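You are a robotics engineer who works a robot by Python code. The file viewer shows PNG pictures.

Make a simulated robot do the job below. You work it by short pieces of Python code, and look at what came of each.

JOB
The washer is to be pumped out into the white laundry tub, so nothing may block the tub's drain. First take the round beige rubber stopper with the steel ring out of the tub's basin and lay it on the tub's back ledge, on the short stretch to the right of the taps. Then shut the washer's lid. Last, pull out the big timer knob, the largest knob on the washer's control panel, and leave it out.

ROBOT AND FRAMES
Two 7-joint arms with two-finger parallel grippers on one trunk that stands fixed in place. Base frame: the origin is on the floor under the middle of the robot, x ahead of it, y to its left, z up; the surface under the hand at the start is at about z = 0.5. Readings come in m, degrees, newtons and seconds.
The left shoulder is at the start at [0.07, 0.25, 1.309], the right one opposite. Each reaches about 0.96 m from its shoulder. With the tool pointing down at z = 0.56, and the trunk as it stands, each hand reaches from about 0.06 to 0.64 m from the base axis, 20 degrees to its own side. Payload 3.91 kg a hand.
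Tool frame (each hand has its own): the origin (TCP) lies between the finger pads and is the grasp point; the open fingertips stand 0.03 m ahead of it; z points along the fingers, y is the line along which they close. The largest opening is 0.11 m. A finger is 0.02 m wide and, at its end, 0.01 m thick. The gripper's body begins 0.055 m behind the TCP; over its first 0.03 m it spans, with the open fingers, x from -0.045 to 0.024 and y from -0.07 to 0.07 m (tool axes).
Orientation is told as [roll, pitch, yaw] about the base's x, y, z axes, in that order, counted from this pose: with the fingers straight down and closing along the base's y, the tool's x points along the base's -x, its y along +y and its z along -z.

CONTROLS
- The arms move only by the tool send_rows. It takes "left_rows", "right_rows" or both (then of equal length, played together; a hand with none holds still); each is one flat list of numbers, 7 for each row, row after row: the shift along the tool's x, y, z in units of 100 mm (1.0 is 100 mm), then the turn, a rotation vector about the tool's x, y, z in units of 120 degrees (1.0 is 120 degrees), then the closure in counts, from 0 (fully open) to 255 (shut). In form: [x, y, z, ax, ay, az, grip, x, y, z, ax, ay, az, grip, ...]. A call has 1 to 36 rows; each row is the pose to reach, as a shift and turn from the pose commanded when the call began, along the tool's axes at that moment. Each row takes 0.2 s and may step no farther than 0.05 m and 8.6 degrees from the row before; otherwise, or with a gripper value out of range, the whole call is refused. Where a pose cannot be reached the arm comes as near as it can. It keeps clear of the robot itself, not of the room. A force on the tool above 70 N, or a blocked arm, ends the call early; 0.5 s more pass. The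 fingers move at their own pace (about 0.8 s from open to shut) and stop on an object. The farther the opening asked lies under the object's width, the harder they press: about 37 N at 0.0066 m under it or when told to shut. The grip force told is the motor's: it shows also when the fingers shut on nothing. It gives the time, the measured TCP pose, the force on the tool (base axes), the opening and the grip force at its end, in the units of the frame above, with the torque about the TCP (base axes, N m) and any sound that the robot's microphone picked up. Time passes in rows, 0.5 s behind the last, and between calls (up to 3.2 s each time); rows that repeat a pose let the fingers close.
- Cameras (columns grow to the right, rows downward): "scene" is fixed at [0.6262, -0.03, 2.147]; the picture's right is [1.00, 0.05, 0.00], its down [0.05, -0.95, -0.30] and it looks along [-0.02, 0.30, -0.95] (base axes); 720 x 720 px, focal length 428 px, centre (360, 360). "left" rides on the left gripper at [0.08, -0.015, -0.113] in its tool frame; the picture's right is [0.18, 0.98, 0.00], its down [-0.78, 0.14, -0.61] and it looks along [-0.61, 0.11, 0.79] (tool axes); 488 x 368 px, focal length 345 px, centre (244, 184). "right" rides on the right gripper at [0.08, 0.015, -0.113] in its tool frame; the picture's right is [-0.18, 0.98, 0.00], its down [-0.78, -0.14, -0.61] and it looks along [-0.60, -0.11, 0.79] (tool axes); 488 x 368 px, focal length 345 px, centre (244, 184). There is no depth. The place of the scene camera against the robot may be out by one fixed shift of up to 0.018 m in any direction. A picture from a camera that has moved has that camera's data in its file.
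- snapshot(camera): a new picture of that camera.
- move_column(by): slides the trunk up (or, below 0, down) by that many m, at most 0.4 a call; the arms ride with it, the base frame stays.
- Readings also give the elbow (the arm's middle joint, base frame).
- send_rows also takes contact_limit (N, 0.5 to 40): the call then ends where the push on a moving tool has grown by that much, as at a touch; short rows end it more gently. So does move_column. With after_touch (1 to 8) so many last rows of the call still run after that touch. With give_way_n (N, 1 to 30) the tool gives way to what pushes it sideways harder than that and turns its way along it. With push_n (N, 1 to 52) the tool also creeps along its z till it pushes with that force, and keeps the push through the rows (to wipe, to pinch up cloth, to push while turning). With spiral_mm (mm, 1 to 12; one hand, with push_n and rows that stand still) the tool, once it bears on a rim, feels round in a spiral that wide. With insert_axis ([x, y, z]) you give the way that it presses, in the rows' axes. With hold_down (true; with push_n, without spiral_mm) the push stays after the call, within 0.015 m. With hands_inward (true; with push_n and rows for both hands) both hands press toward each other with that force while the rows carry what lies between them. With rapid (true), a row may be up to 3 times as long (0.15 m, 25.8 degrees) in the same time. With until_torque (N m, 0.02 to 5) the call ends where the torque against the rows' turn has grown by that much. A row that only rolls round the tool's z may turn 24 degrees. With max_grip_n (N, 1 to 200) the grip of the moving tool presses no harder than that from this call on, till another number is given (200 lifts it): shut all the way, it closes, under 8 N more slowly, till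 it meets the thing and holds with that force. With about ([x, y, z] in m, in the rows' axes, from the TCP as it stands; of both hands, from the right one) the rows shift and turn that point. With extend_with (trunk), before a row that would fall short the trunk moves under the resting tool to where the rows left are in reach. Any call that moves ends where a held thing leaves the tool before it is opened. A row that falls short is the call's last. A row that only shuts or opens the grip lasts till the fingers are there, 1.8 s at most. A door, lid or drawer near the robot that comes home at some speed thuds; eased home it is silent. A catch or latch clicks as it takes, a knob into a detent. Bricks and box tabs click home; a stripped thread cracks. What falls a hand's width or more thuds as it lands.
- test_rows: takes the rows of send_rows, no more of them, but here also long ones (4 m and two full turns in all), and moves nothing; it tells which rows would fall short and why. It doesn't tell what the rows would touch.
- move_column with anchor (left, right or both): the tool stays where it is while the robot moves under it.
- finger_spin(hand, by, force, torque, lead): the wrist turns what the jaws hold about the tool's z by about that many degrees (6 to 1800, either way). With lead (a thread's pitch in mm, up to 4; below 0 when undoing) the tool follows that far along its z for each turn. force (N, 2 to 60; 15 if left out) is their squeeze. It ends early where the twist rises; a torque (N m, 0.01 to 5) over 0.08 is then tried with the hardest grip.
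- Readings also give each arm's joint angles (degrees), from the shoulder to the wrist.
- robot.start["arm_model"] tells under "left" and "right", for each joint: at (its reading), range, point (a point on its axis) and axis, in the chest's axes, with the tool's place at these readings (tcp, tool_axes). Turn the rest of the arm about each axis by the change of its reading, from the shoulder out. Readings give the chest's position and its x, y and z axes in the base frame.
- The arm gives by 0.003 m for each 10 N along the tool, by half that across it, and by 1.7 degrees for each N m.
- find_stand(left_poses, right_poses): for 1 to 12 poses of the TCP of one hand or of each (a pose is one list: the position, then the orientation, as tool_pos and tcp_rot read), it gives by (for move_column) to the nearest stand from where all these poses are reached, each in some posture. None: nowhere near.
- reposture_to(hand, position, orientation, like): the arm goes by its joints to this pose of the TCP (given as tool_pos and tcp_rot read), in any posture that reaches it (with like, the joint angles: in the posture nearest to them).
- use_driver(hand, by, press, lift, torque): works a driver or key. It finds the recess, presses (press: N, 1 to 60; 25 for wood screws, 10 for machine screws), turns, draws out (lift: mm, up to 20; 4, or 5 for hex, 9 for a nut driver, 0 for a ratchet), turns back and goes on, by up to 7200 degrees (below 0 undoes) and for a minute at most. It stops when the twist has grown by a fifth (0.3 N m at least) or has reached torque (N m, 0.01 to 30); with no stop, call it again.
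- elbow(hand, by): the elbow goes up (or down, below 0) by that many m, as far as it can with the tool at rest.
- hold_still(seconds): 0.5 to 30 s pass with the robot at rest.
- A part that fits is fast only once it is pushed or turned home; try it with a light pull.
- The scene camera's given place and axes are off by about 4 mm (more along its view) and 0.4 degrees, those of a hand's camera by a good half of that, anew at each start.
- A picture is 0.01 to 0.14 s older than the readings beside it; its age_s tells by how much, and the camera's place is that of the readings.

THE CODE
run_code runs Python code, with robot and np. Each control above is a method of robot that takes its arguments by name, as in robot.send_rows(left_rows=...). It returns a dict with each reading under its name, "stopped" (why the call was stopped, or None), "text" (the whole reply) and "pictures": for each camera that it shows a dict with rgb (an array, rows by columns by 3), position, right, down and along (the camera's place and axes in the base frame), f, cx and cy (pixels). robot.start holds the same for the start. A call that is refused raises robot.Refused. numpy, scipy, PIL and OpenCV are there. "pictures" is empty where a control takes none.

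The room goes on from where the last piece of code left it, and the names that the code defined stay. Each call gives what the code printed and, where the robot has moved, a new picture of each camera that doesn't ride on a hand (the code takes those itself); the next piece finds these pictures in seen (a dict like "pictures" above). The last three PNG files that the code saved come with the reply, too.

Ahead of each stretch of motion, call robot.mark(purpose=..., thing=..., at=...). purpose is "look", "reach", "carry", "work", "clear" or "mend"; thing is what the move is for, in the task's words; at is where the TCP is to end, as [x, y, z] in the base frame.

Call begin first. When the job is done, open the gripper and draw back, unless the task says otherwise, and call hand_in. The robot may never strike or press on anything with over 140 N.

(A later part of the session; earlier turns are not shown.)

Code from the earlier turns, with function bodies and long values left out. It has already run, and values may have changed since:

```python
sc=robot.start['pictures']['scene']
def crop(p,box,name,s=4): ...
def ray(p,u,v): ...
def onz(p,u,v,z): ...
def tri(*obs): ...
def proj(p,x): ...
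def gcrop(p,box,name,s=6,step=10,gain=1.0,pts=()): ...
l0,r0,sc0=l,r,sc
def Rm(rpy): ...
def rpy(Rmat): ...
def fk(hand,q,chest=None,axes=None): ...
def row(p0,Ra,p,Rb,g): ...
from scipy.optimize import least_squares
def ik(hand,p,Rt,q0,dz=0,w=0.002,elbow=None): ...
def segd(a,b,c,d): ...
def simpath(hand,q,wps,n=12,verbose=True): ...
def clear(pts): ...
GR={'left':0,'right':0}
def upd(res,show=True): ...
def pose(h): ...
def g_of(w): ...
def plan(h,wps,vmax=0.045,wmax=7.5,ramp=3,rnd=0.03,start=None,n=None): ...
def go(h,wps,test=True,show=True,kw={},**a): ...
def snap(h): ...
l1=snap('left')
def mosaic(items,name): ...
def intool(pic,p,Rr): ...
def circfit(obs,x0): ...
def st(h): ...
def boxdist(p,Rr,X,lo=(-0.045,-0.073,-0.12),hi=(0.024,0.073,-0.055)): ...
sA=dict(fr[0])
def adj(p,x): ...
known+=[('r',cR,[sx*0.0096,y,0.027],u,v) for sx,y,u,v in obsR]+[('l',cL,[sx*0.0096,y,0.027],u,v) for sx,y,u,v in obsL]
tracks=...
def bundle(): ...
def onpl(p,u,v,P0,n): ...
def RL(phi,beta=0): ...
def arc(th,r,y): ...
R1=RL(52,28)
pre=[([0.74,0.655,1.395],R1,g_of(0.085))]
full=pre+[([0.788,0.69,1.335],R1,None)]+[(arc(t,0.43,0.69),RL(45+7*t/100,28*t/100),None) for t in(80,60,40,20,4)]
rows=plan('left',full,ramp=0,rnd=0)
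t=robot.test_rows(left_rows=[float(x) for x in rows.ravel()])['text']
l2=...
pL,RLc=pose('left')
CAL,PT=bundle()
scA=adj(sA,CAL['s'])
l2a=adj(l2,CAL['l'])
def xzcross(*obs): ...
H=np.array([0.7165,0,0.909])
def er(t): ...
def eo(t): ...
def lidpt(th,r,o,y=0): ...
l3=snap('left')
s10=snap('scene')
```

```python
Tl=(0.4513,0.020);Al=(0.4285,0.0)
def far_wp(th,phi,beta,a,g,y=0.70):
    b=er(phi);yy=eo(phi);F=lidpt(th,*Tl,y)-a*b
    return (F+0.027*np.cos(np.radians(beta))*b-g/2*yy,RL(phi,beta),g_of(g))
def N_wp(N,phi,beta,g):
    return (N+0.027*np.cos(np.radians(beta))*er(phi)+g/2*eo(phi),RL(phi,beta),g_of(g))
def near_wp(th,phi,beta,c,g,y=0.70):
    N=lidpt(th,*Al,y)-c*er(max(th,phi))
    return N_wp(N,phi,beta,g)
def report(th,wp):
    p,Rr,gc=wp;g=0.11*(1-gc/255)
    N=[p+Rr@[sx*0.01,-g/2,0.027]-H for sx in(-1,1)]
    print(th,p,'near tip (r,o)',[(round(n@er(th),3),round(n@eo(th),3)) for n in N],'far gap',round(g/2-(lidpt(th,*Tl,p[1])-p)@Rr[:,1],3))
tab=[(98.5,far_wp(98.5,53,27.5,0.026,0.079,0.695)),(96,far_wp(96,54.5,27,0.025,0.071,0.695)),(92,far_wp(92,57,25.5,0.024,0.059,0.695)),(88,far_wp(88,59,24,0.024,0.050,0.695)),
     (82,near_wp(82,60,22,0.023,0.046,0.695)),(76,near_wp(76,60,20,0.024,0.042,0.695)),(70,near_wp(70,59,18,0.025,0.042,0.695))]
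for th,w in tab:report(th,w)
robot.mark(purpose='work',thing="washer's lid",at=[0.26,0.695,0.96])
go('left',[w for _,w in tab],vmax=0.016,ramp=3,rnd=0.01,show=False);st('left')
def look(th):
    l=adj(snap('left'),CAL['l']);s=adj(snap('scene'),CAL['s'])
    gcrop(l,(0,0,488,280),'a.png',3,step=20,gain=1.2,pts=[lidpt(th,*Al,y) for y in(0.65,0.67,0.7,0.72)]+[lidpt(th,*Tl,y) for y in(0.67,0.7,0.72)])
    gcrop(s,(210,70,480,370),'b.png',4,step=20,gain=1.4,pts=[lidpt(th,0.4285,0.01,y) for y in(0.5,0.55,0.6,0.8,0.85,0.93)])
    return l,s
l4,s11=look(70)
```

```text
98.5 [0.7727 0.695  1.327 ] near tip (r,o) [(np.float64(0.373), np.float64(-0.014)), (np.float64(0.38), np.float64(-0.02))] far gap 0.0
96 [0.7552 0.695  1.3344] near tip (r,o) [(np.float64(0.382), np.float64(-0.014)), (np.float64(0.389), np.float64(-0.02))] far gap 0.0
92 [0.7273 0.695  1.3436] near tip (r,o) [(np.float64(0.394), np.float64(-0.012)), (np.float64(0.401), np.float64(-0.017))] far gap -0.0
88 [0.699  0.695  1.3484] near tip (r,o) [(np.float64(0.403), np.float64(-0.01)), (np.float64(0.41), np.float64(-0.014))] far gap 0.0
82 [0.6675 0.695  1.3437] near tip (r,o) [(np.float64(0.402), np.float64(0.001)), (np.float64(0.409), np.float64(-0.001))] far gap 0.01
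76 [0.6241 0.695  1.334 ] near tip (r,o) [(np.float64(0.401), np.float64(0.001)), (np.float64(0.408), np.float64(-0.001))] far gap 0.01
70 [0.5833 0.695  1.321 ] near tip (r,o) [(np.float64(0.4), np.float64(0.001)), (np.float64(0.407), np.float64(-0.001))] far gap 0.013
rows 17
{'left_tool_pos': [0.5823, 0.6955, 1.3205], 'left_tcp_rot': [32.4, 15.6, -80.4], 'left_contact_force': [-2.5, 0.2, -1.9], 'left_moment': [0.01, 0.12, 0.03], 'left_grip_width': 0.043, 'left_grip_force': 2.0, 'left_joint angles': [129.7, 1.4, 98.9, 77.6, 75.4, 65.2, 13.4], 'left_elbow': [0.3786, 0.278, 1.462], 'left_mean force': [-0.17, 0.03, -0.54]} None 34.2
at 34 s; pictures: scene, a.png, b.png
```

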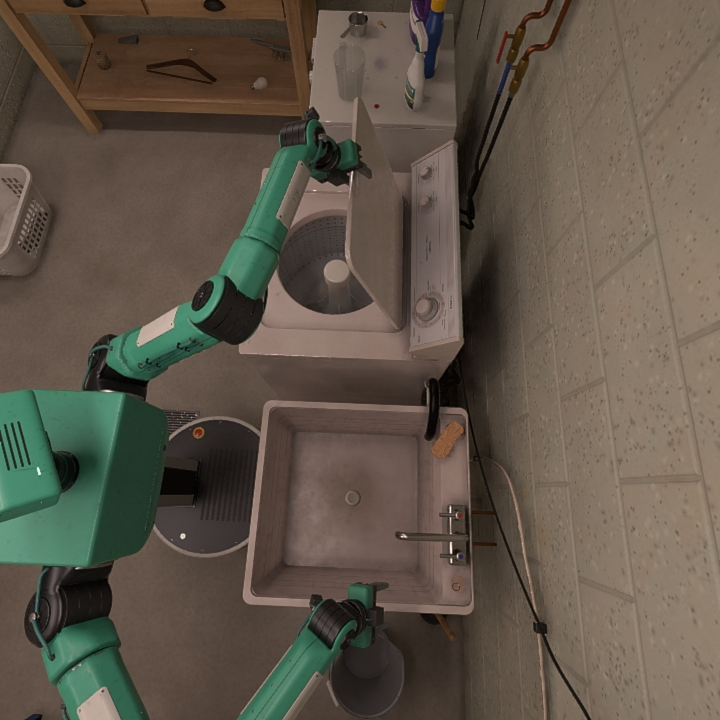

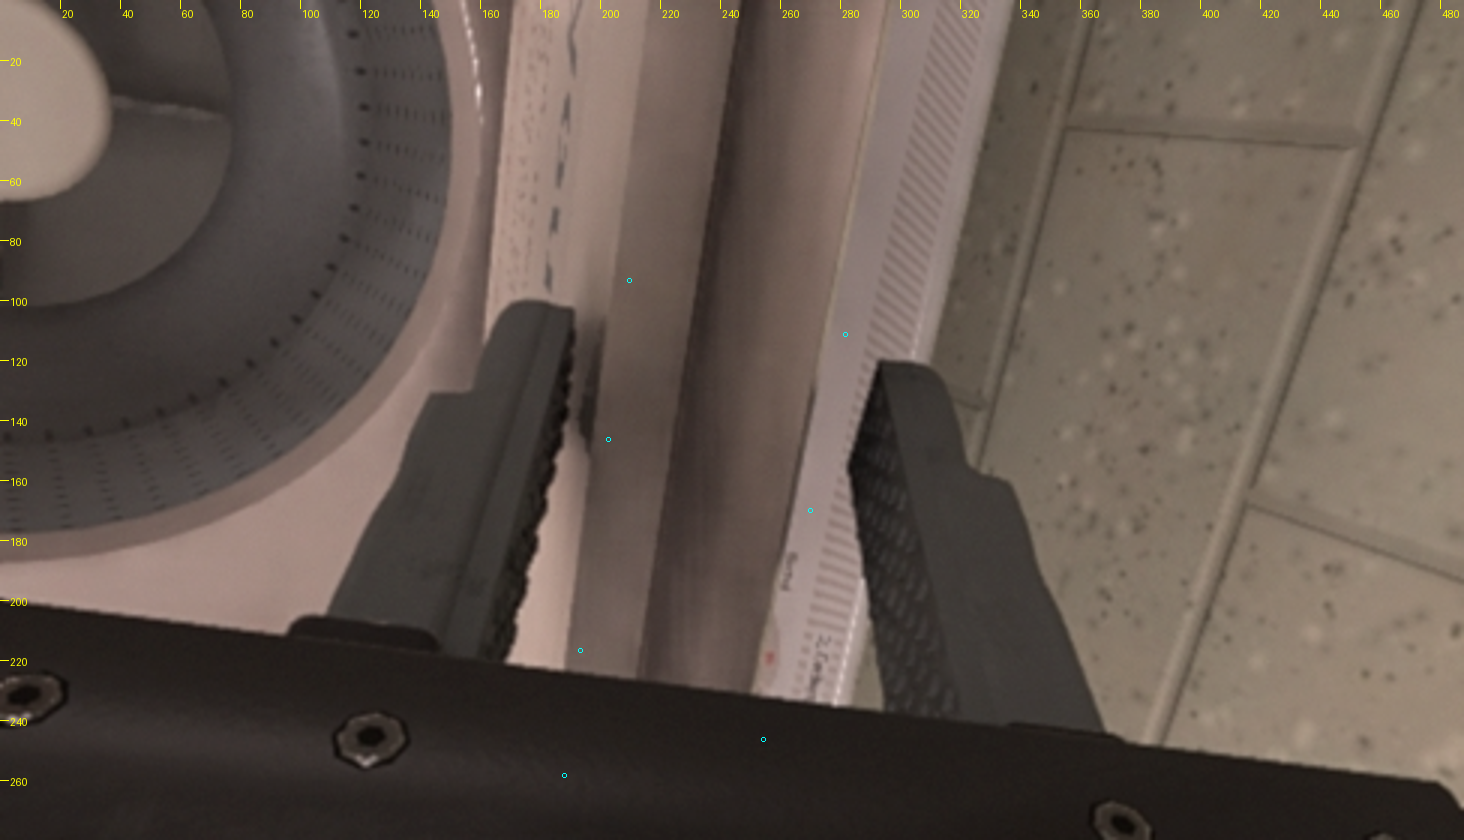

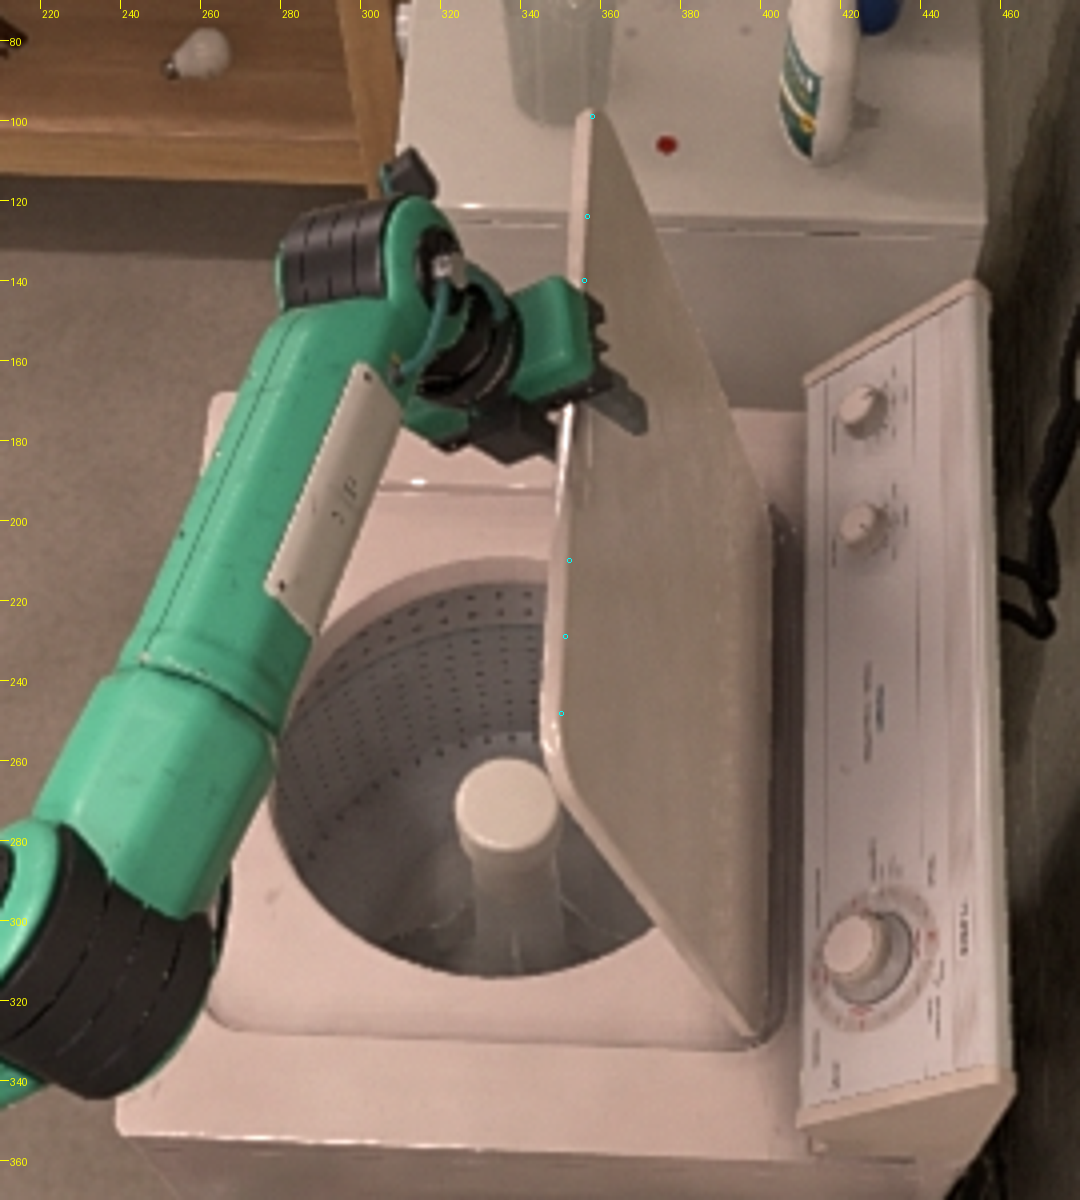

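```python
tab=[(th,near_wp(th,np.interp(th,[10,70],[40,59]),np.interp(th,[15,70],[0,18]),0.025,0.042,0.695)) for th in(64,58,52,46,40,34,28,22,16,11)]
for th,w in tab[::3]:report(th,w)
go('left',[w for _,w in tab],vmax=0.026,ramp=3,rnd=0.01,show=False);st('left')
l5,s12=look(11)
```

```text
64 [0.5432 0.695  1.3049] near tip (r,o) [(np.float64(0.401), np.float64(0.0)), (np.float64(0.406), np.float64(-0.0))] far gap 0.016
46 [0.4343 0.695  1.2316] near tip (r,o) [(np.float64(0.402), np.float64(-0.003)), (np.float64(0.405), np.float64(-0.002))] far gap 0.024
28 [0.3518 0.695  1.1262] near tip (r,o) [(np.float64(0.404), np.float64(-0.008)), (np.float64(0.405), np.float64(-0.007))] far gap 0.03
11 [0.3079 0.695  1.0081] near tip (r,o) [(np.float64(0.407), np.float64(-0.012)), (np.float64(0.407), np.float64(-0.012))] far gap 0.036
rows 20
{'left_tool_pos': [0.3072, 0.6924, 1.0056], 'left_tcp_rot': [49.1, 0.1, -89.7], 'left_contact_force': [-2.3, 0.3, -9.9], 'left_moment': [0.04, 0.05, 0.0], 'left_grip_width': 0.0419, 'left_grip_force': 5.0, 'left_joint angles': [144.1, 39.1, 108.8, 113.6, 95.8, 68.5, -63.3], 'left_elbow': [0.2506, 0.5172, 1.4479], 'left_mean force': [-0.17, 0.03, -0.54]} None 38.6
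at 39 s; pictures: scene, a.png, b.png
```

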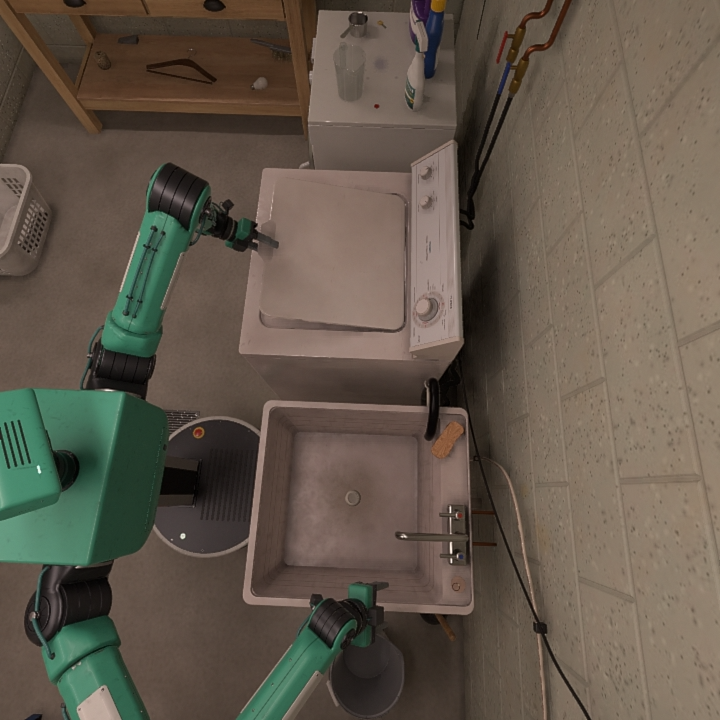

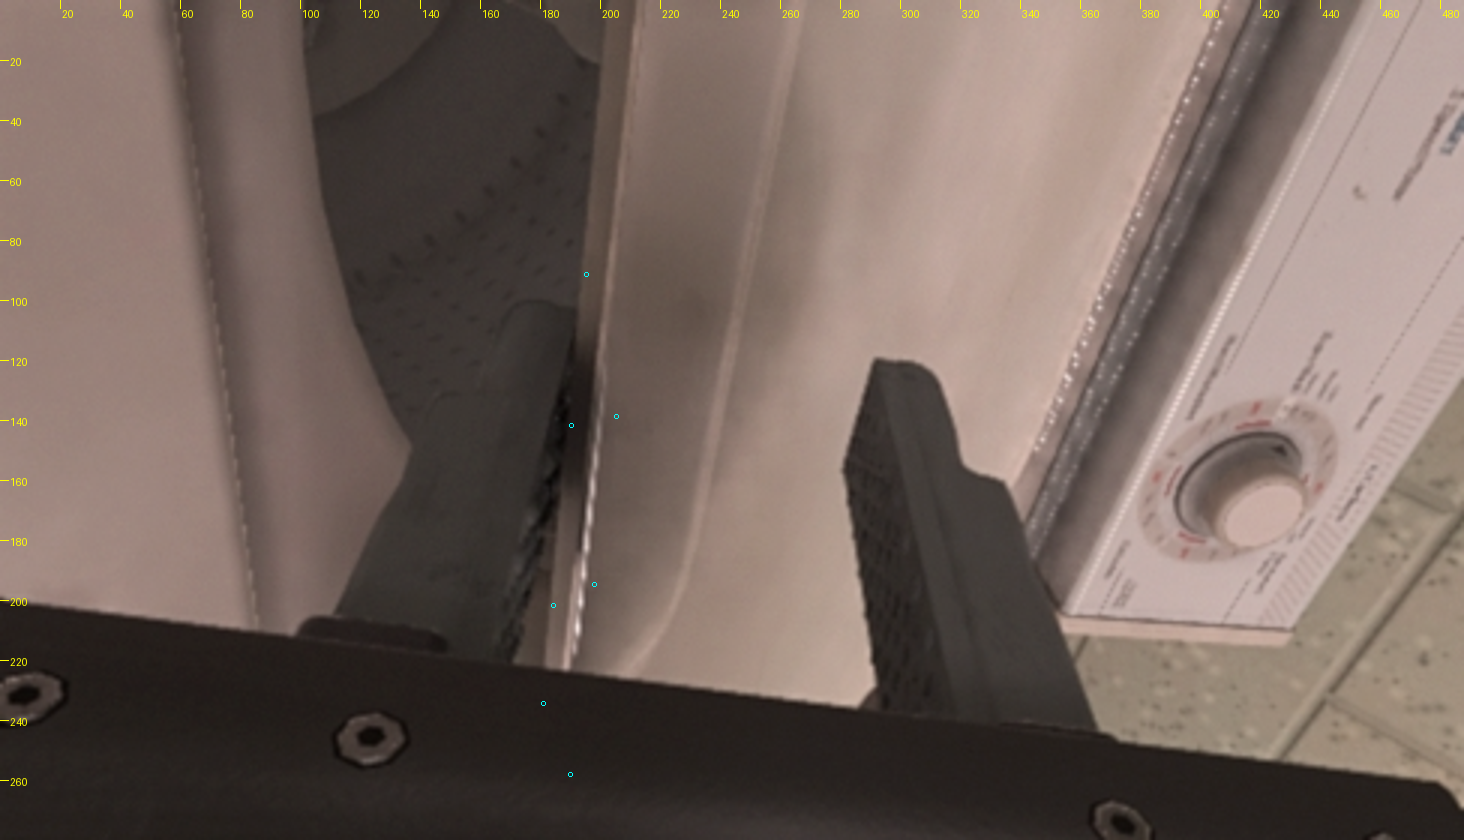

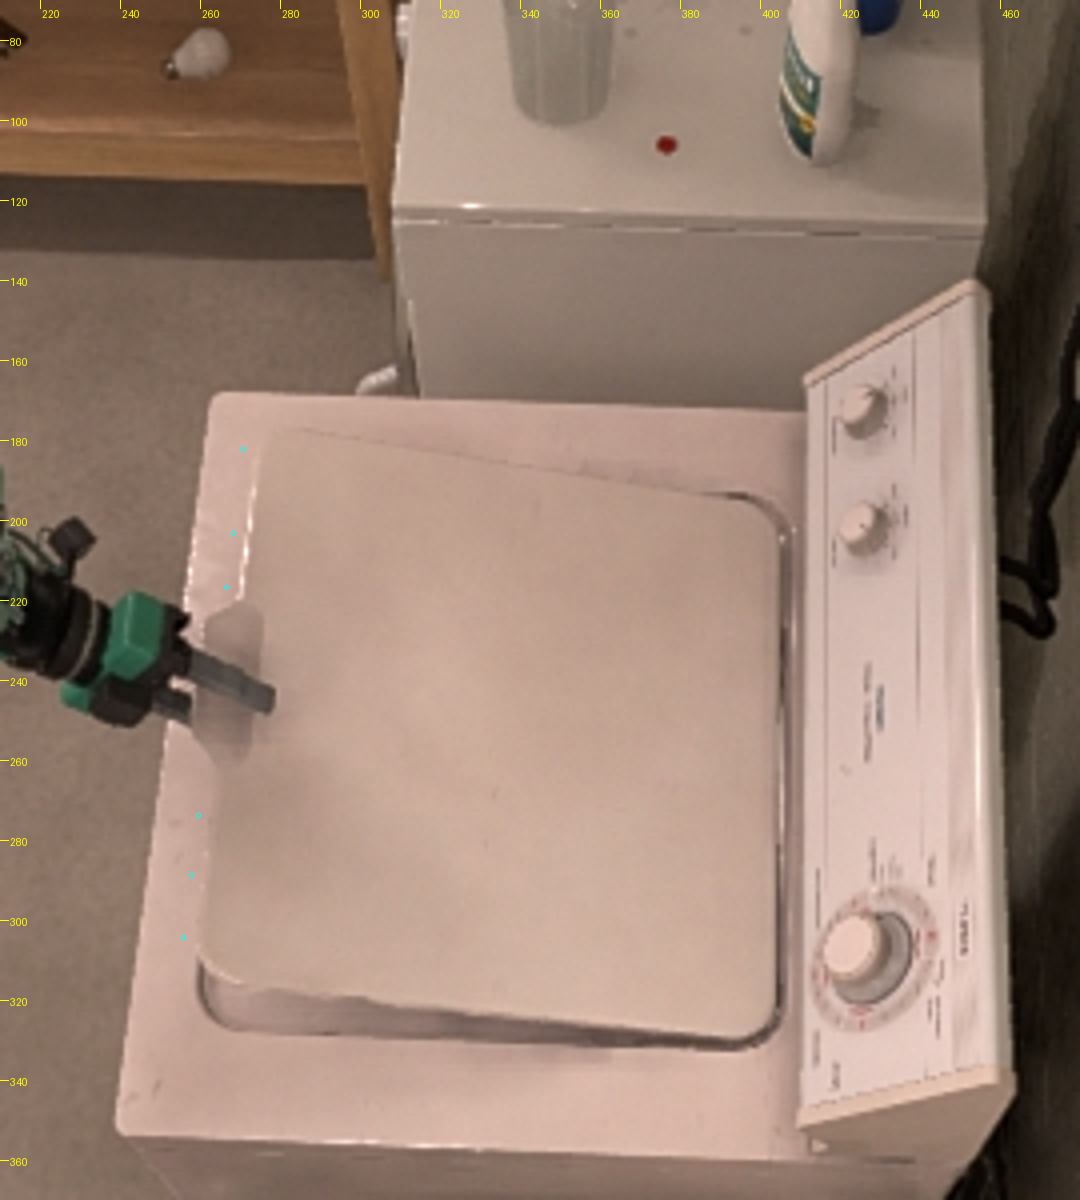

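```python
print('recess edge',xzcross((scA,266.2,258),(l5,70,100)),xzcross((scA,266.2,258),(l5,83,200)))
print('tab tip',xzcross((s12,259,240),(l5,199,150)))
print('lid front',onz(s12,271.5,205,0.998),onz(s12,261.5,290,0.998))
p,Rr=pose('left');print('N',p+Rr@[0,-0.021,0.027],'F',p+Rr@[0,0.026,0.027],proj(s12,p+Rr@[0,0.028,0.027]))
gcrop(l5,(350,100,470,220),'a.png',9,gain=1.3)
fr=[snap('scene') for _ in range(4)]
sB=adj(fr[0],CAL['s']);sB['rgb']=np.mean([f['rgb'].astype(float) for f in fr],0)
gcrop(sB,(400,275,470,355),'b.png',13,gain=1.3)
gcrop(sB,(235,200,300,280),'c.png',12,gain=1.4)
```

```text
recess edge [0.2886 0.9156] [0.2885 0.915 ]
tab tip [0.2844 1.0062]
lid front [0.3075 0.846  0.998 ] [0.3081 0.548  0.998 ]
N [0.3139 0.6925 0.972 ] F [0.3446 0.6926 1.0076] [278.2813 245.7306]
at 39 s; pictures: a.png, b.png, c.png
```

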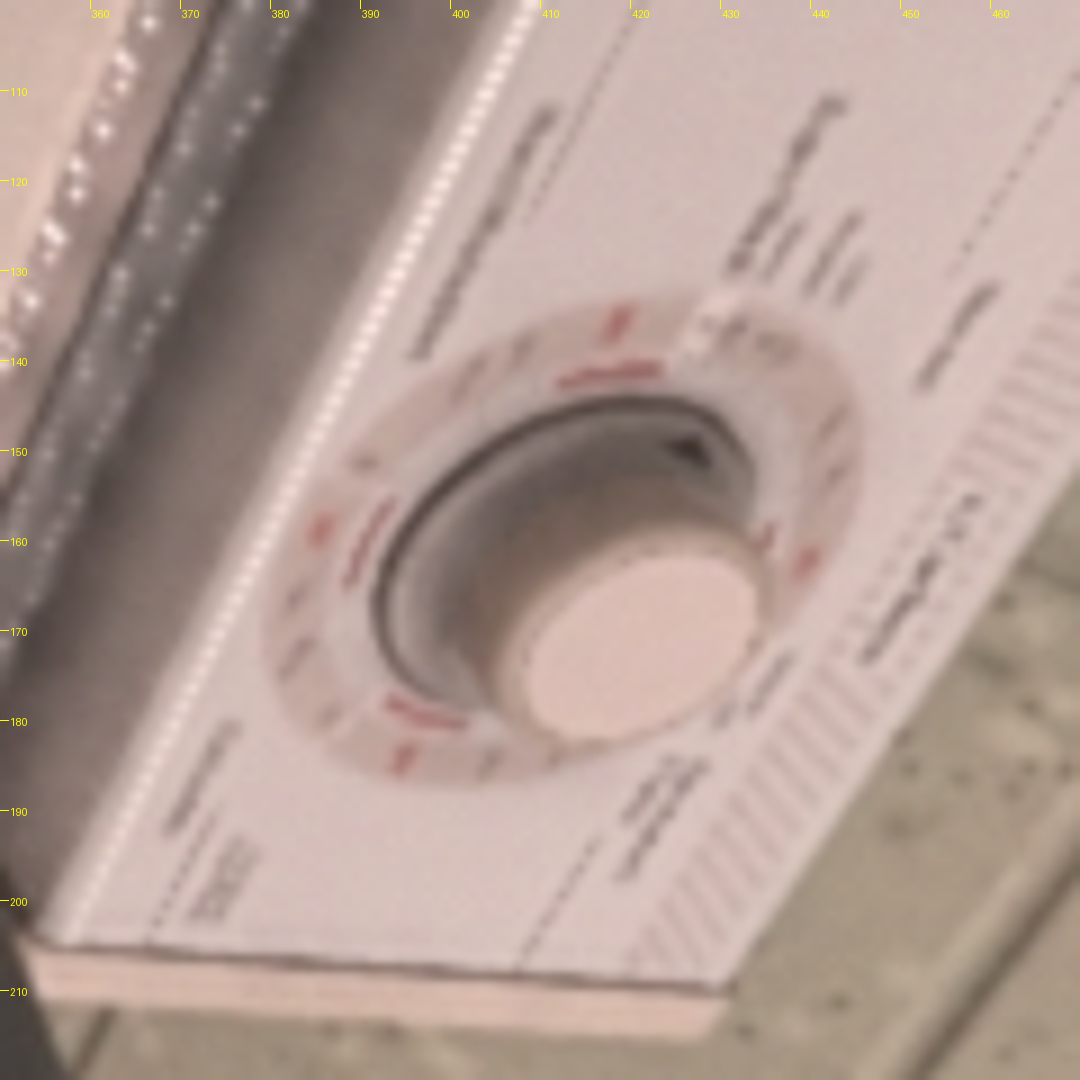

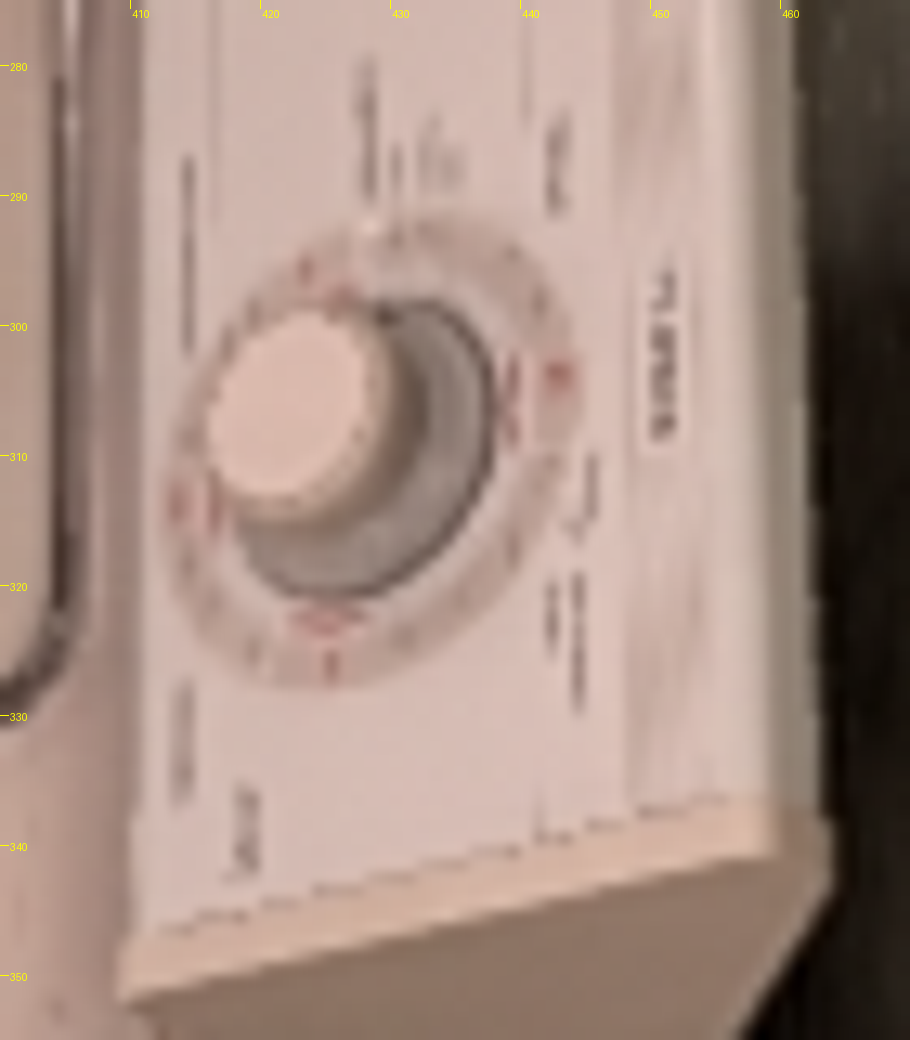

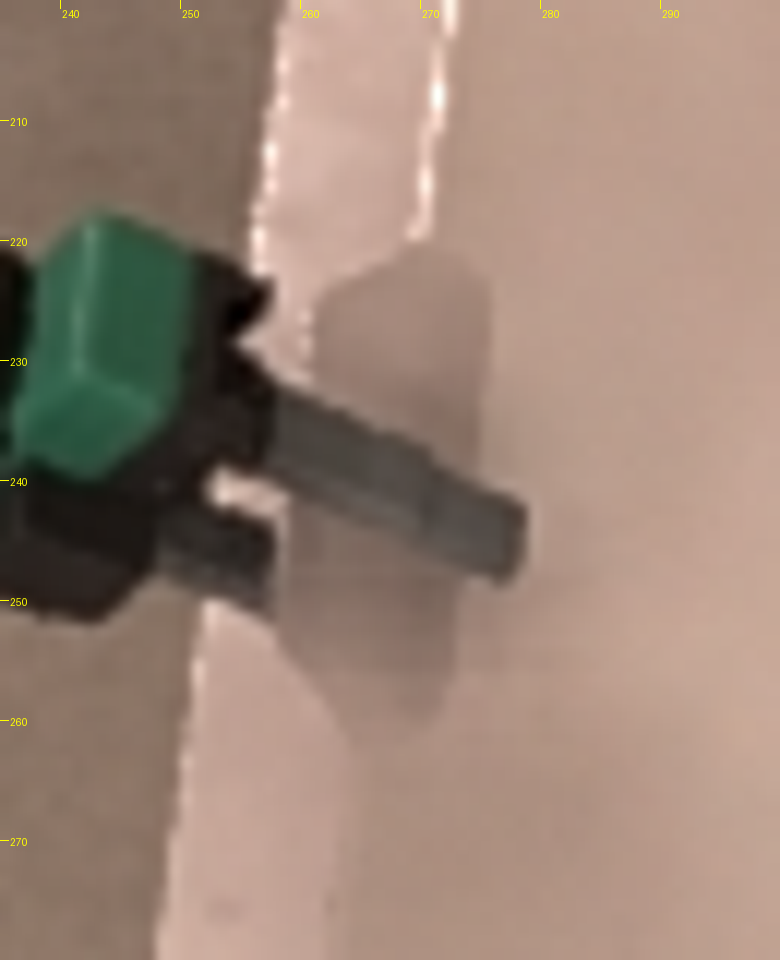

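```python
y=0.693
wps=[N_wp(np.array([0.3095,y,0.945]),41,0,0.042),N_wp(np.array([0.304,y,0.925]),42,0,0.042),N_wp(np.array([0.285,y,0.924]),43,0,0.042),N_wp(np.array([0.270,y,0.9235]),43,0,0.042),N_wp(np.array([0.258,y,0.925]),43,0,0.042)]
go('left',wps,vmax=0.007,ramp=2,rnd=0.006)
l6,s13=look(0)
```

```text
rows 16
clock: 42.6
left_tool_pos: [0.2559, 0.6946, 0.96]
left_tcp_rot: [47.4, -0.4, -90.4]
left_contact_force: [-0.1, -1.0, -0.6]
left_moment: [0.01, -0.01, -0.01]
left_grip_width: 0.0405
left_grip_force: 0.0
left_joint angles: [142.2, 46.8, 106.6, 112.4, 94.4, 70.6, -69.4]
left_elbow: [0.2331, 0.5545, 1.4099]
right_tool_pos: [0.6787, -0.2576, 1.0392]
right_tcp_rot: [-0.2, -30.2, -0.2]
right_contact_force: [-0.7, 0.7, 0.5]
right_moment: [0.01, 0.03, -0.03]
right_grip_width: 0.0703
right_grip_force: 0.1
right_joint angles: [111.6, 45.9, -119.7, 103.3, -106.5, 57.2, -116.0]
right_elbow: [0.3439, -0.5222, 1.3078]
left joints allow a turn about the tool's z of: [100.0, -240.0]
trunk travel left (down, up): [-0.644, 0.296]
chest position: [0.0032, 0.0017, 1.2075]
chest axes: [[1.0, 0.0, -0.003], [0.0, 1.0, -0.0009], [0.003, 0.0009, 1.0]]
at 43 s; pictures: scene, a.png, b.png
```

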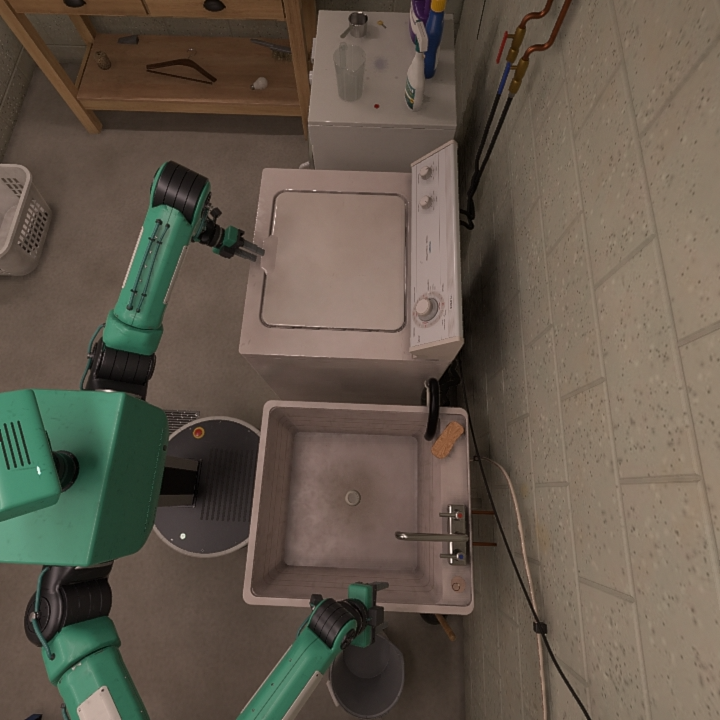

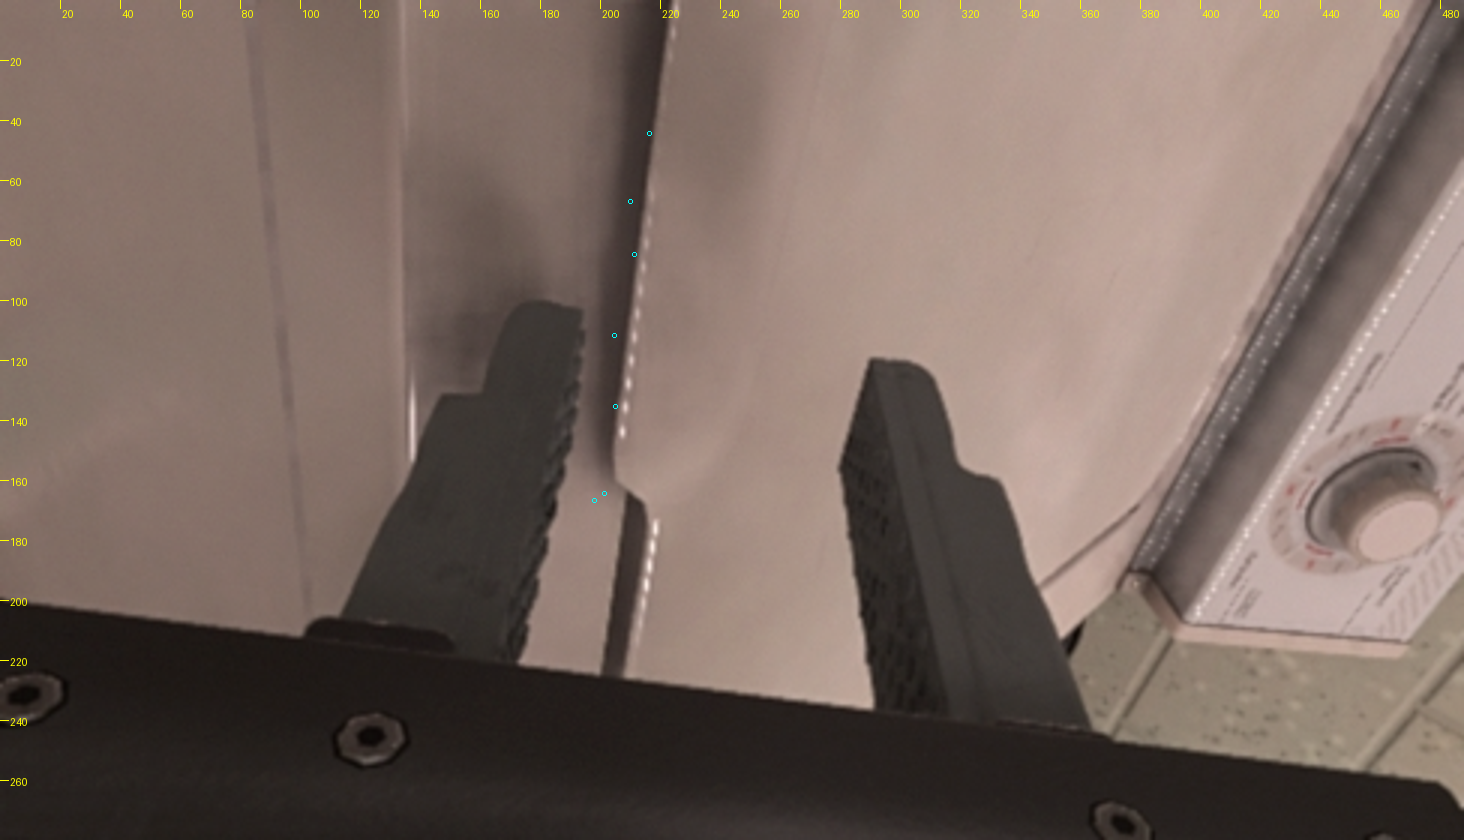

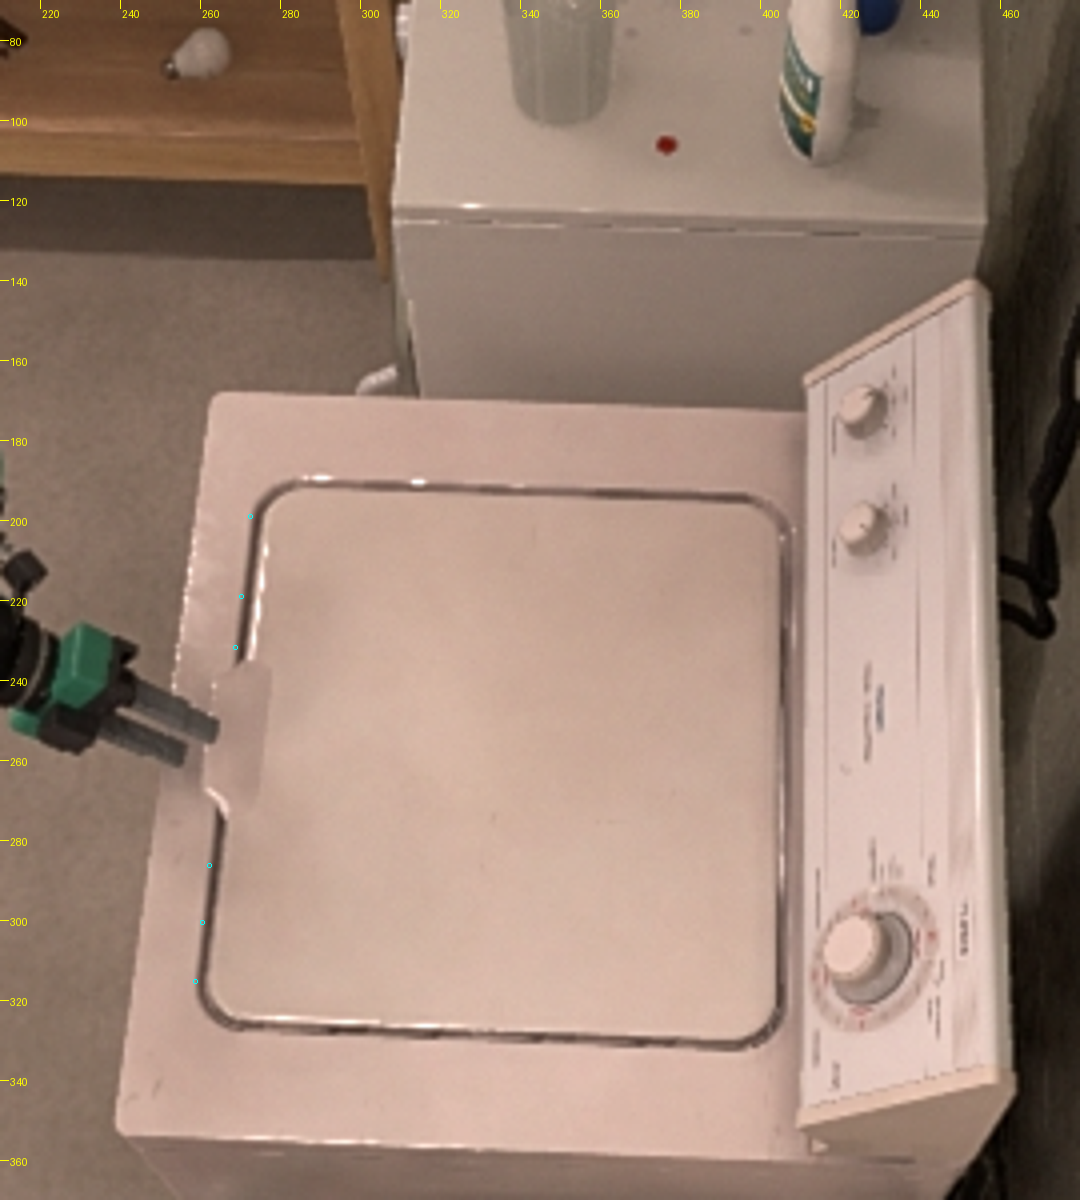

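```python
T1=tri((sB,425.4,326),(l5,394.7,184.3));T2=tri((sB,443,303.6),(l5,439.7,162.3));T3=tri((sB,423.6,295.7),(l5,418.7,135.7));T4=tri((sB,413.6,313.7),(l5,385.5,158.8))
print(T1,T2,T3,T4,sep='\n')
print('panel lo',tri((sB,409.2,351.7),(l5,354,210.5)),'hi',tri((sB,459.8,340.7),(l5,428.3,215.3)))
print('timer txt',tri((sB,451,308.7),(l5,446,173.5)),'txt',tri((sB,414.3,302),(l5,396,140)))
K=tri((sB,422.1,306.3),(l5,421.2,171.8));print('face',K, tri((sB,422.1,306.3),(l6,466.5,176.5)))
Pn=np.array([T1[0],T2[0],T3[0],T4[0]]);c=Pn.mean(0);n=np.linalg.svd(Pn-c)[2][2];n*=np.sign(n[2]);print(c,n,np.degrees(np.arctan2(n[2],-n[0])))
K=K[0];print('height',(K-c)@n,'foot',K-((K-c)@n)*n)
for uv in[(408.5,175),(434,167),(426,161.7),(415,182),(405,176),(436,166)]: print(uv,np.linalg.norm(onpl(l5,*uv,K,n)-K).round(4))
```

```text
(array([0.7911, 0.4506, 1.0038]), [0.0003, 0.0003])
(array([0.835 , 0.5038, 1.0439]), [0.0002, 0.0002])
(array([0.7872, 0.5483, 0.9996]), [0.0004, 0.0004])
(array([0.7608, 0.5003, 0.9754]), [0.0005, 0.0005])
panel lo (array([0.7501, 0.3844, 0.969 ]), [0.0021, 0.0021]) hi (array([0.8711, 0.3822, 1.0759]), [0.0, 0.0])
timer txt (array([0.8537, 0.4818, 1.061 ]), [0.0008, 0.0008]) txt (array([0.7624, 0.5371, 0.9766]), [0.0003, 0.0003])
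face (array([0.7783, 0.4998, 1.0306]), [0.0007, 0.0007]) (array([0.7784, 0.5003, 1.0294]), [0.0006, 0.0006])
[0.7935 0.5008 1.0057] [-0.6783  0.0045  0.7348] 47.289340415223236
height 0.028637046126601357 foot [0.7977 0.4997 1.0096]
(408.5, 175) 0.0199
(434, 167) 0.0211
(426, 161.7) 0.0202
(415, 182) 0.0204
(405, 176) 0.0256
(436, 166) 0.0243
at 43 s; pictures: none, as the robot has not moved
```

```python
K=np.array([0.7783,0.500,1.0303]);nK=er(47.3);RK=RL(47.3)
robot.mark(purpose='reach',thing='timer knob',at=[float(x) for x in K+0.009*nK])
go('left',[([0.255,0.69,1.005],RL(43),None),([0.62,0.535,1.10],RK,g_of(0.078)),(K+0.095*nK,RK,None),(K+0.055*nK,RK,None)],vmax=0.042,ramp=3,rnd=0.04,show=False);st('left')
l7=adj(snap('left'),CAL['l'])
gcrop(l7,(100,0,400,230),'a.png',5,step=10,gain=1.1,pts=[K]+[K+0.0205*(np.cos(t)*RK[:,0]+np.sin(t)*RK[:,1]) for t in np.arange(12)*np.pi/6])
```

```text
rows 18
{'left_tool_pos': [0.7421, 0.4991, 1.0729], 'left_tcp_rot': [43.0, 0.1, -90.0], 'left_contact_force': [-0.3, 0.0, 0.2], 'left_moment': [-0.02, 0.03, -0.02], 'left_grip_width': 0.0778, 'left_grip_force': 0.1, 'left_joint angles': [117.2, -6.8, 128.2, 85.8, 107.4, 50.3, -1.1], 'left_elbow': [0.4301, 0.2184, 1.3793], 'left_mean force': [-0.17, 0.03, -0.54]} None 47.2
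at 47 s; pictures: scene, a.png
```

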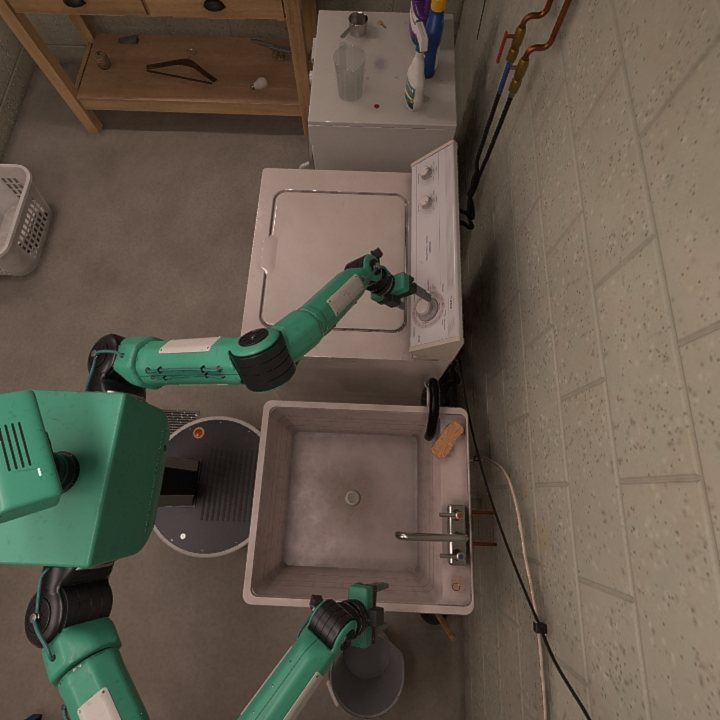

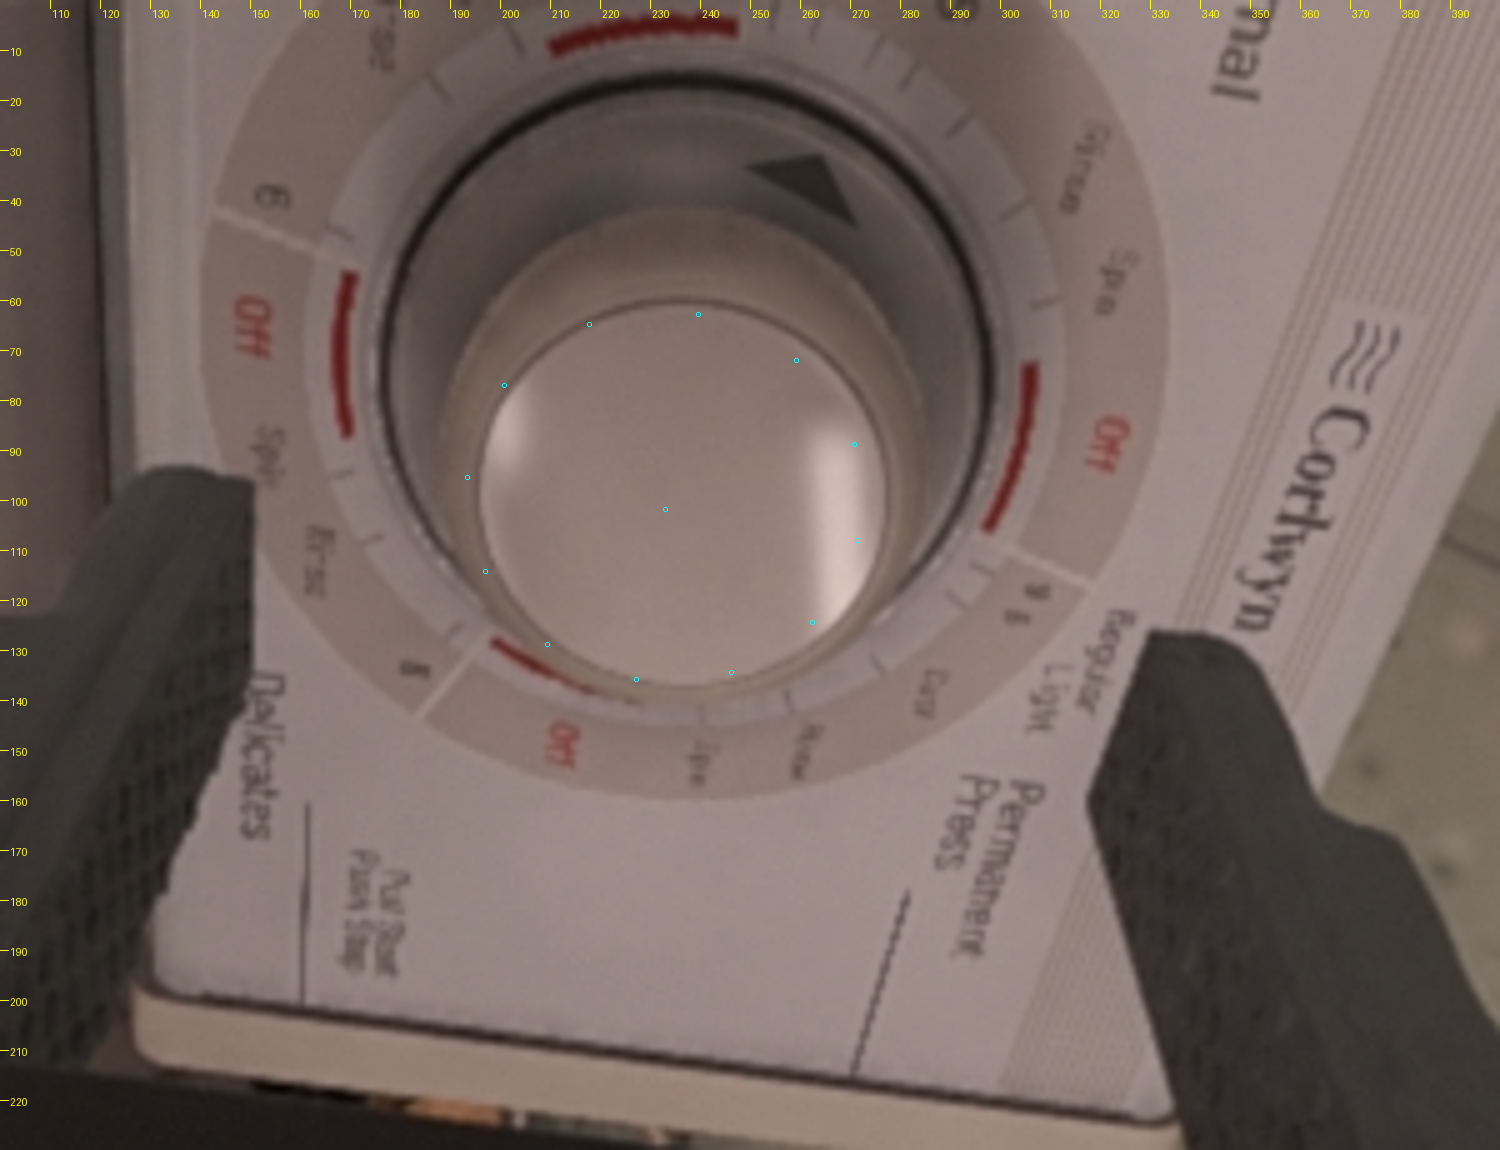

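```python
def ringfit(pic,uvs,P0):
    Q=np.array([onpl(pic,*uv,P0,nK) for uv in uvs]);q=(Q-P0)@RK[:,:2]
    s=least_squares(lambda x:np.linalg.norm(q-x[:2],axis=1)-x[2],[0,0,0.02]);return P0+RK[:,:2]@s.x[:2],s.x[2]
uv_face=[(236,60),(195.8,99),(277.5,99),(237,137),(207,71.5),(266,72),(208,126.5),(265,126)]
Kc,rad=ringfit(l7,uv_face,K);print(Kc,rad)
uvc=proj(l7,Kc)
K2=tri((sB,422.1,306.3),(l5,421.2,171.8),(l7,*uvc),(l7,*uvc),(l7,*uvc));print(K2)
print('off marks',tri((sB,425.4,326),(l5,394.7,184.3),(l7,212.5,149)),tri((sB,443,303.6),(l5,439.7,162.3),(l7,321.5,89)),tri((sB,413.6,313.7),(l5,385.5,158.8),(l7,150.5,65.5)))
print('skirt',ringfit(l7,[(236,16),(176.5,76),(297.5,77),(192,35.5),(280,33.5),(187,110),(287,111)],K-0.026*nK))
# where the camera sees the middle between the fingertips
p,Rr=pose('left')
tipz=p+Rr[:,2]*0.027
tips=np.array([onpl(l7,*uv,tipz,Rr[:,2]) for uv in[(150.8,96),(150.5,135),(330,126),(317.5,160)]]);print((tips-p)@Rr, 'knob in tool',(Kc-p)@Rr)
```

```text
[0.7795 0.5006 1.0315] 0.02120234954962556
(array([0.7793, 0.5001, 1.031 ]), [0.0017, 0.0002, 0.0006, 0.0006, 0.0006])
off marks (array([0.7919, 0.4507, 1.004 ]), [0.0011, 0.0003, 0.0013]) (array([0.8353, 0.5039, 1.0443]), [0.0006, 0.0003, 0.0008]) (array([0.7617, 0.5003, 0.9757]), [0.0012, 0.0002, 0.0012])
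skirt (array([0.7973, 0.5006, 1.0125]), np.float64(0.035087538350756356))
[[ 0.0105 -0.0389  0.027 ]
 [-0.0087 -0.0387  0.027 ]
 [ 0.0101  0.0408  0.027 ]
 [-0.0086  0.0409  0.027 ]] knob in tool [ 0.0015 -0.0009  0.0559]
at 47 s; pictures: none, as the robot has not moved
```

```python
p,Rr=pose('left')
tg=p+Rr@[0.0005,-0.0017,0.046]
rows=plan('left',[(tg,Rr,g_of(0.064))],vmax=0.014,ramp=1)
last=rows[-1].copy();last[6]=255
rows=np.r_[rows,[last]]
upd(robot.send_rows(left_rows=[float(x) for x in rows.ravel()]));GR['left']=255
l8=adj(snap('left'),CAL['l'])
gcrop(l8,(100,0,400,230),'a.png',5,step=10,gain=1.1)
```

```text
clock: 49.4
left_tool_pos: [0.7715, 0.4995, 1.0379]
left_tcp_rot: [42.8, 0.3, -89.6]
left_contact_force: [2.6, -1.3, 0.2]
left_moment: [-0.09, 0.48, 0.02]
left_grip_width: 0.0509
left_grip_force: 36.1
left_joint angles: [111.4, -5.6, 127.8, 78.8, 109.0, 48.5, 2.3]
left_elbow: [0.4492, 0.2294, 1.343]
right_tool_pos: [0.6783, -0.2589, 1.0388]
right_tcp_rot: [-0.1, -30.2, -0.2]
right_contact_force: [-0.9, 0.0, -0.5]
right_moment: [0.04, 0.0, -0.01]
right_grip_width: 0.0703
right_grip_force: 0.0
right_joint angles: [111.8, 46.1, -119.6, 103.7, -106.6, 57.3, -115.8]
right_elbow: [0.3446, -0.5268, 1.3081]
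left joints allow a turn about the tool's z of: [210.0, -170.0]
trunk travel left (down, up): [-0.644, 0.296]
chest position: [0.0064, -0.0012, 1.2079]
chest axes: [[1.0, -0.0002, -0.0048], [0.0002, 1.0, 0.0005], [0.0048, -0.0005, 1.0]]
at 49 s; pictures: scene, a.png
```

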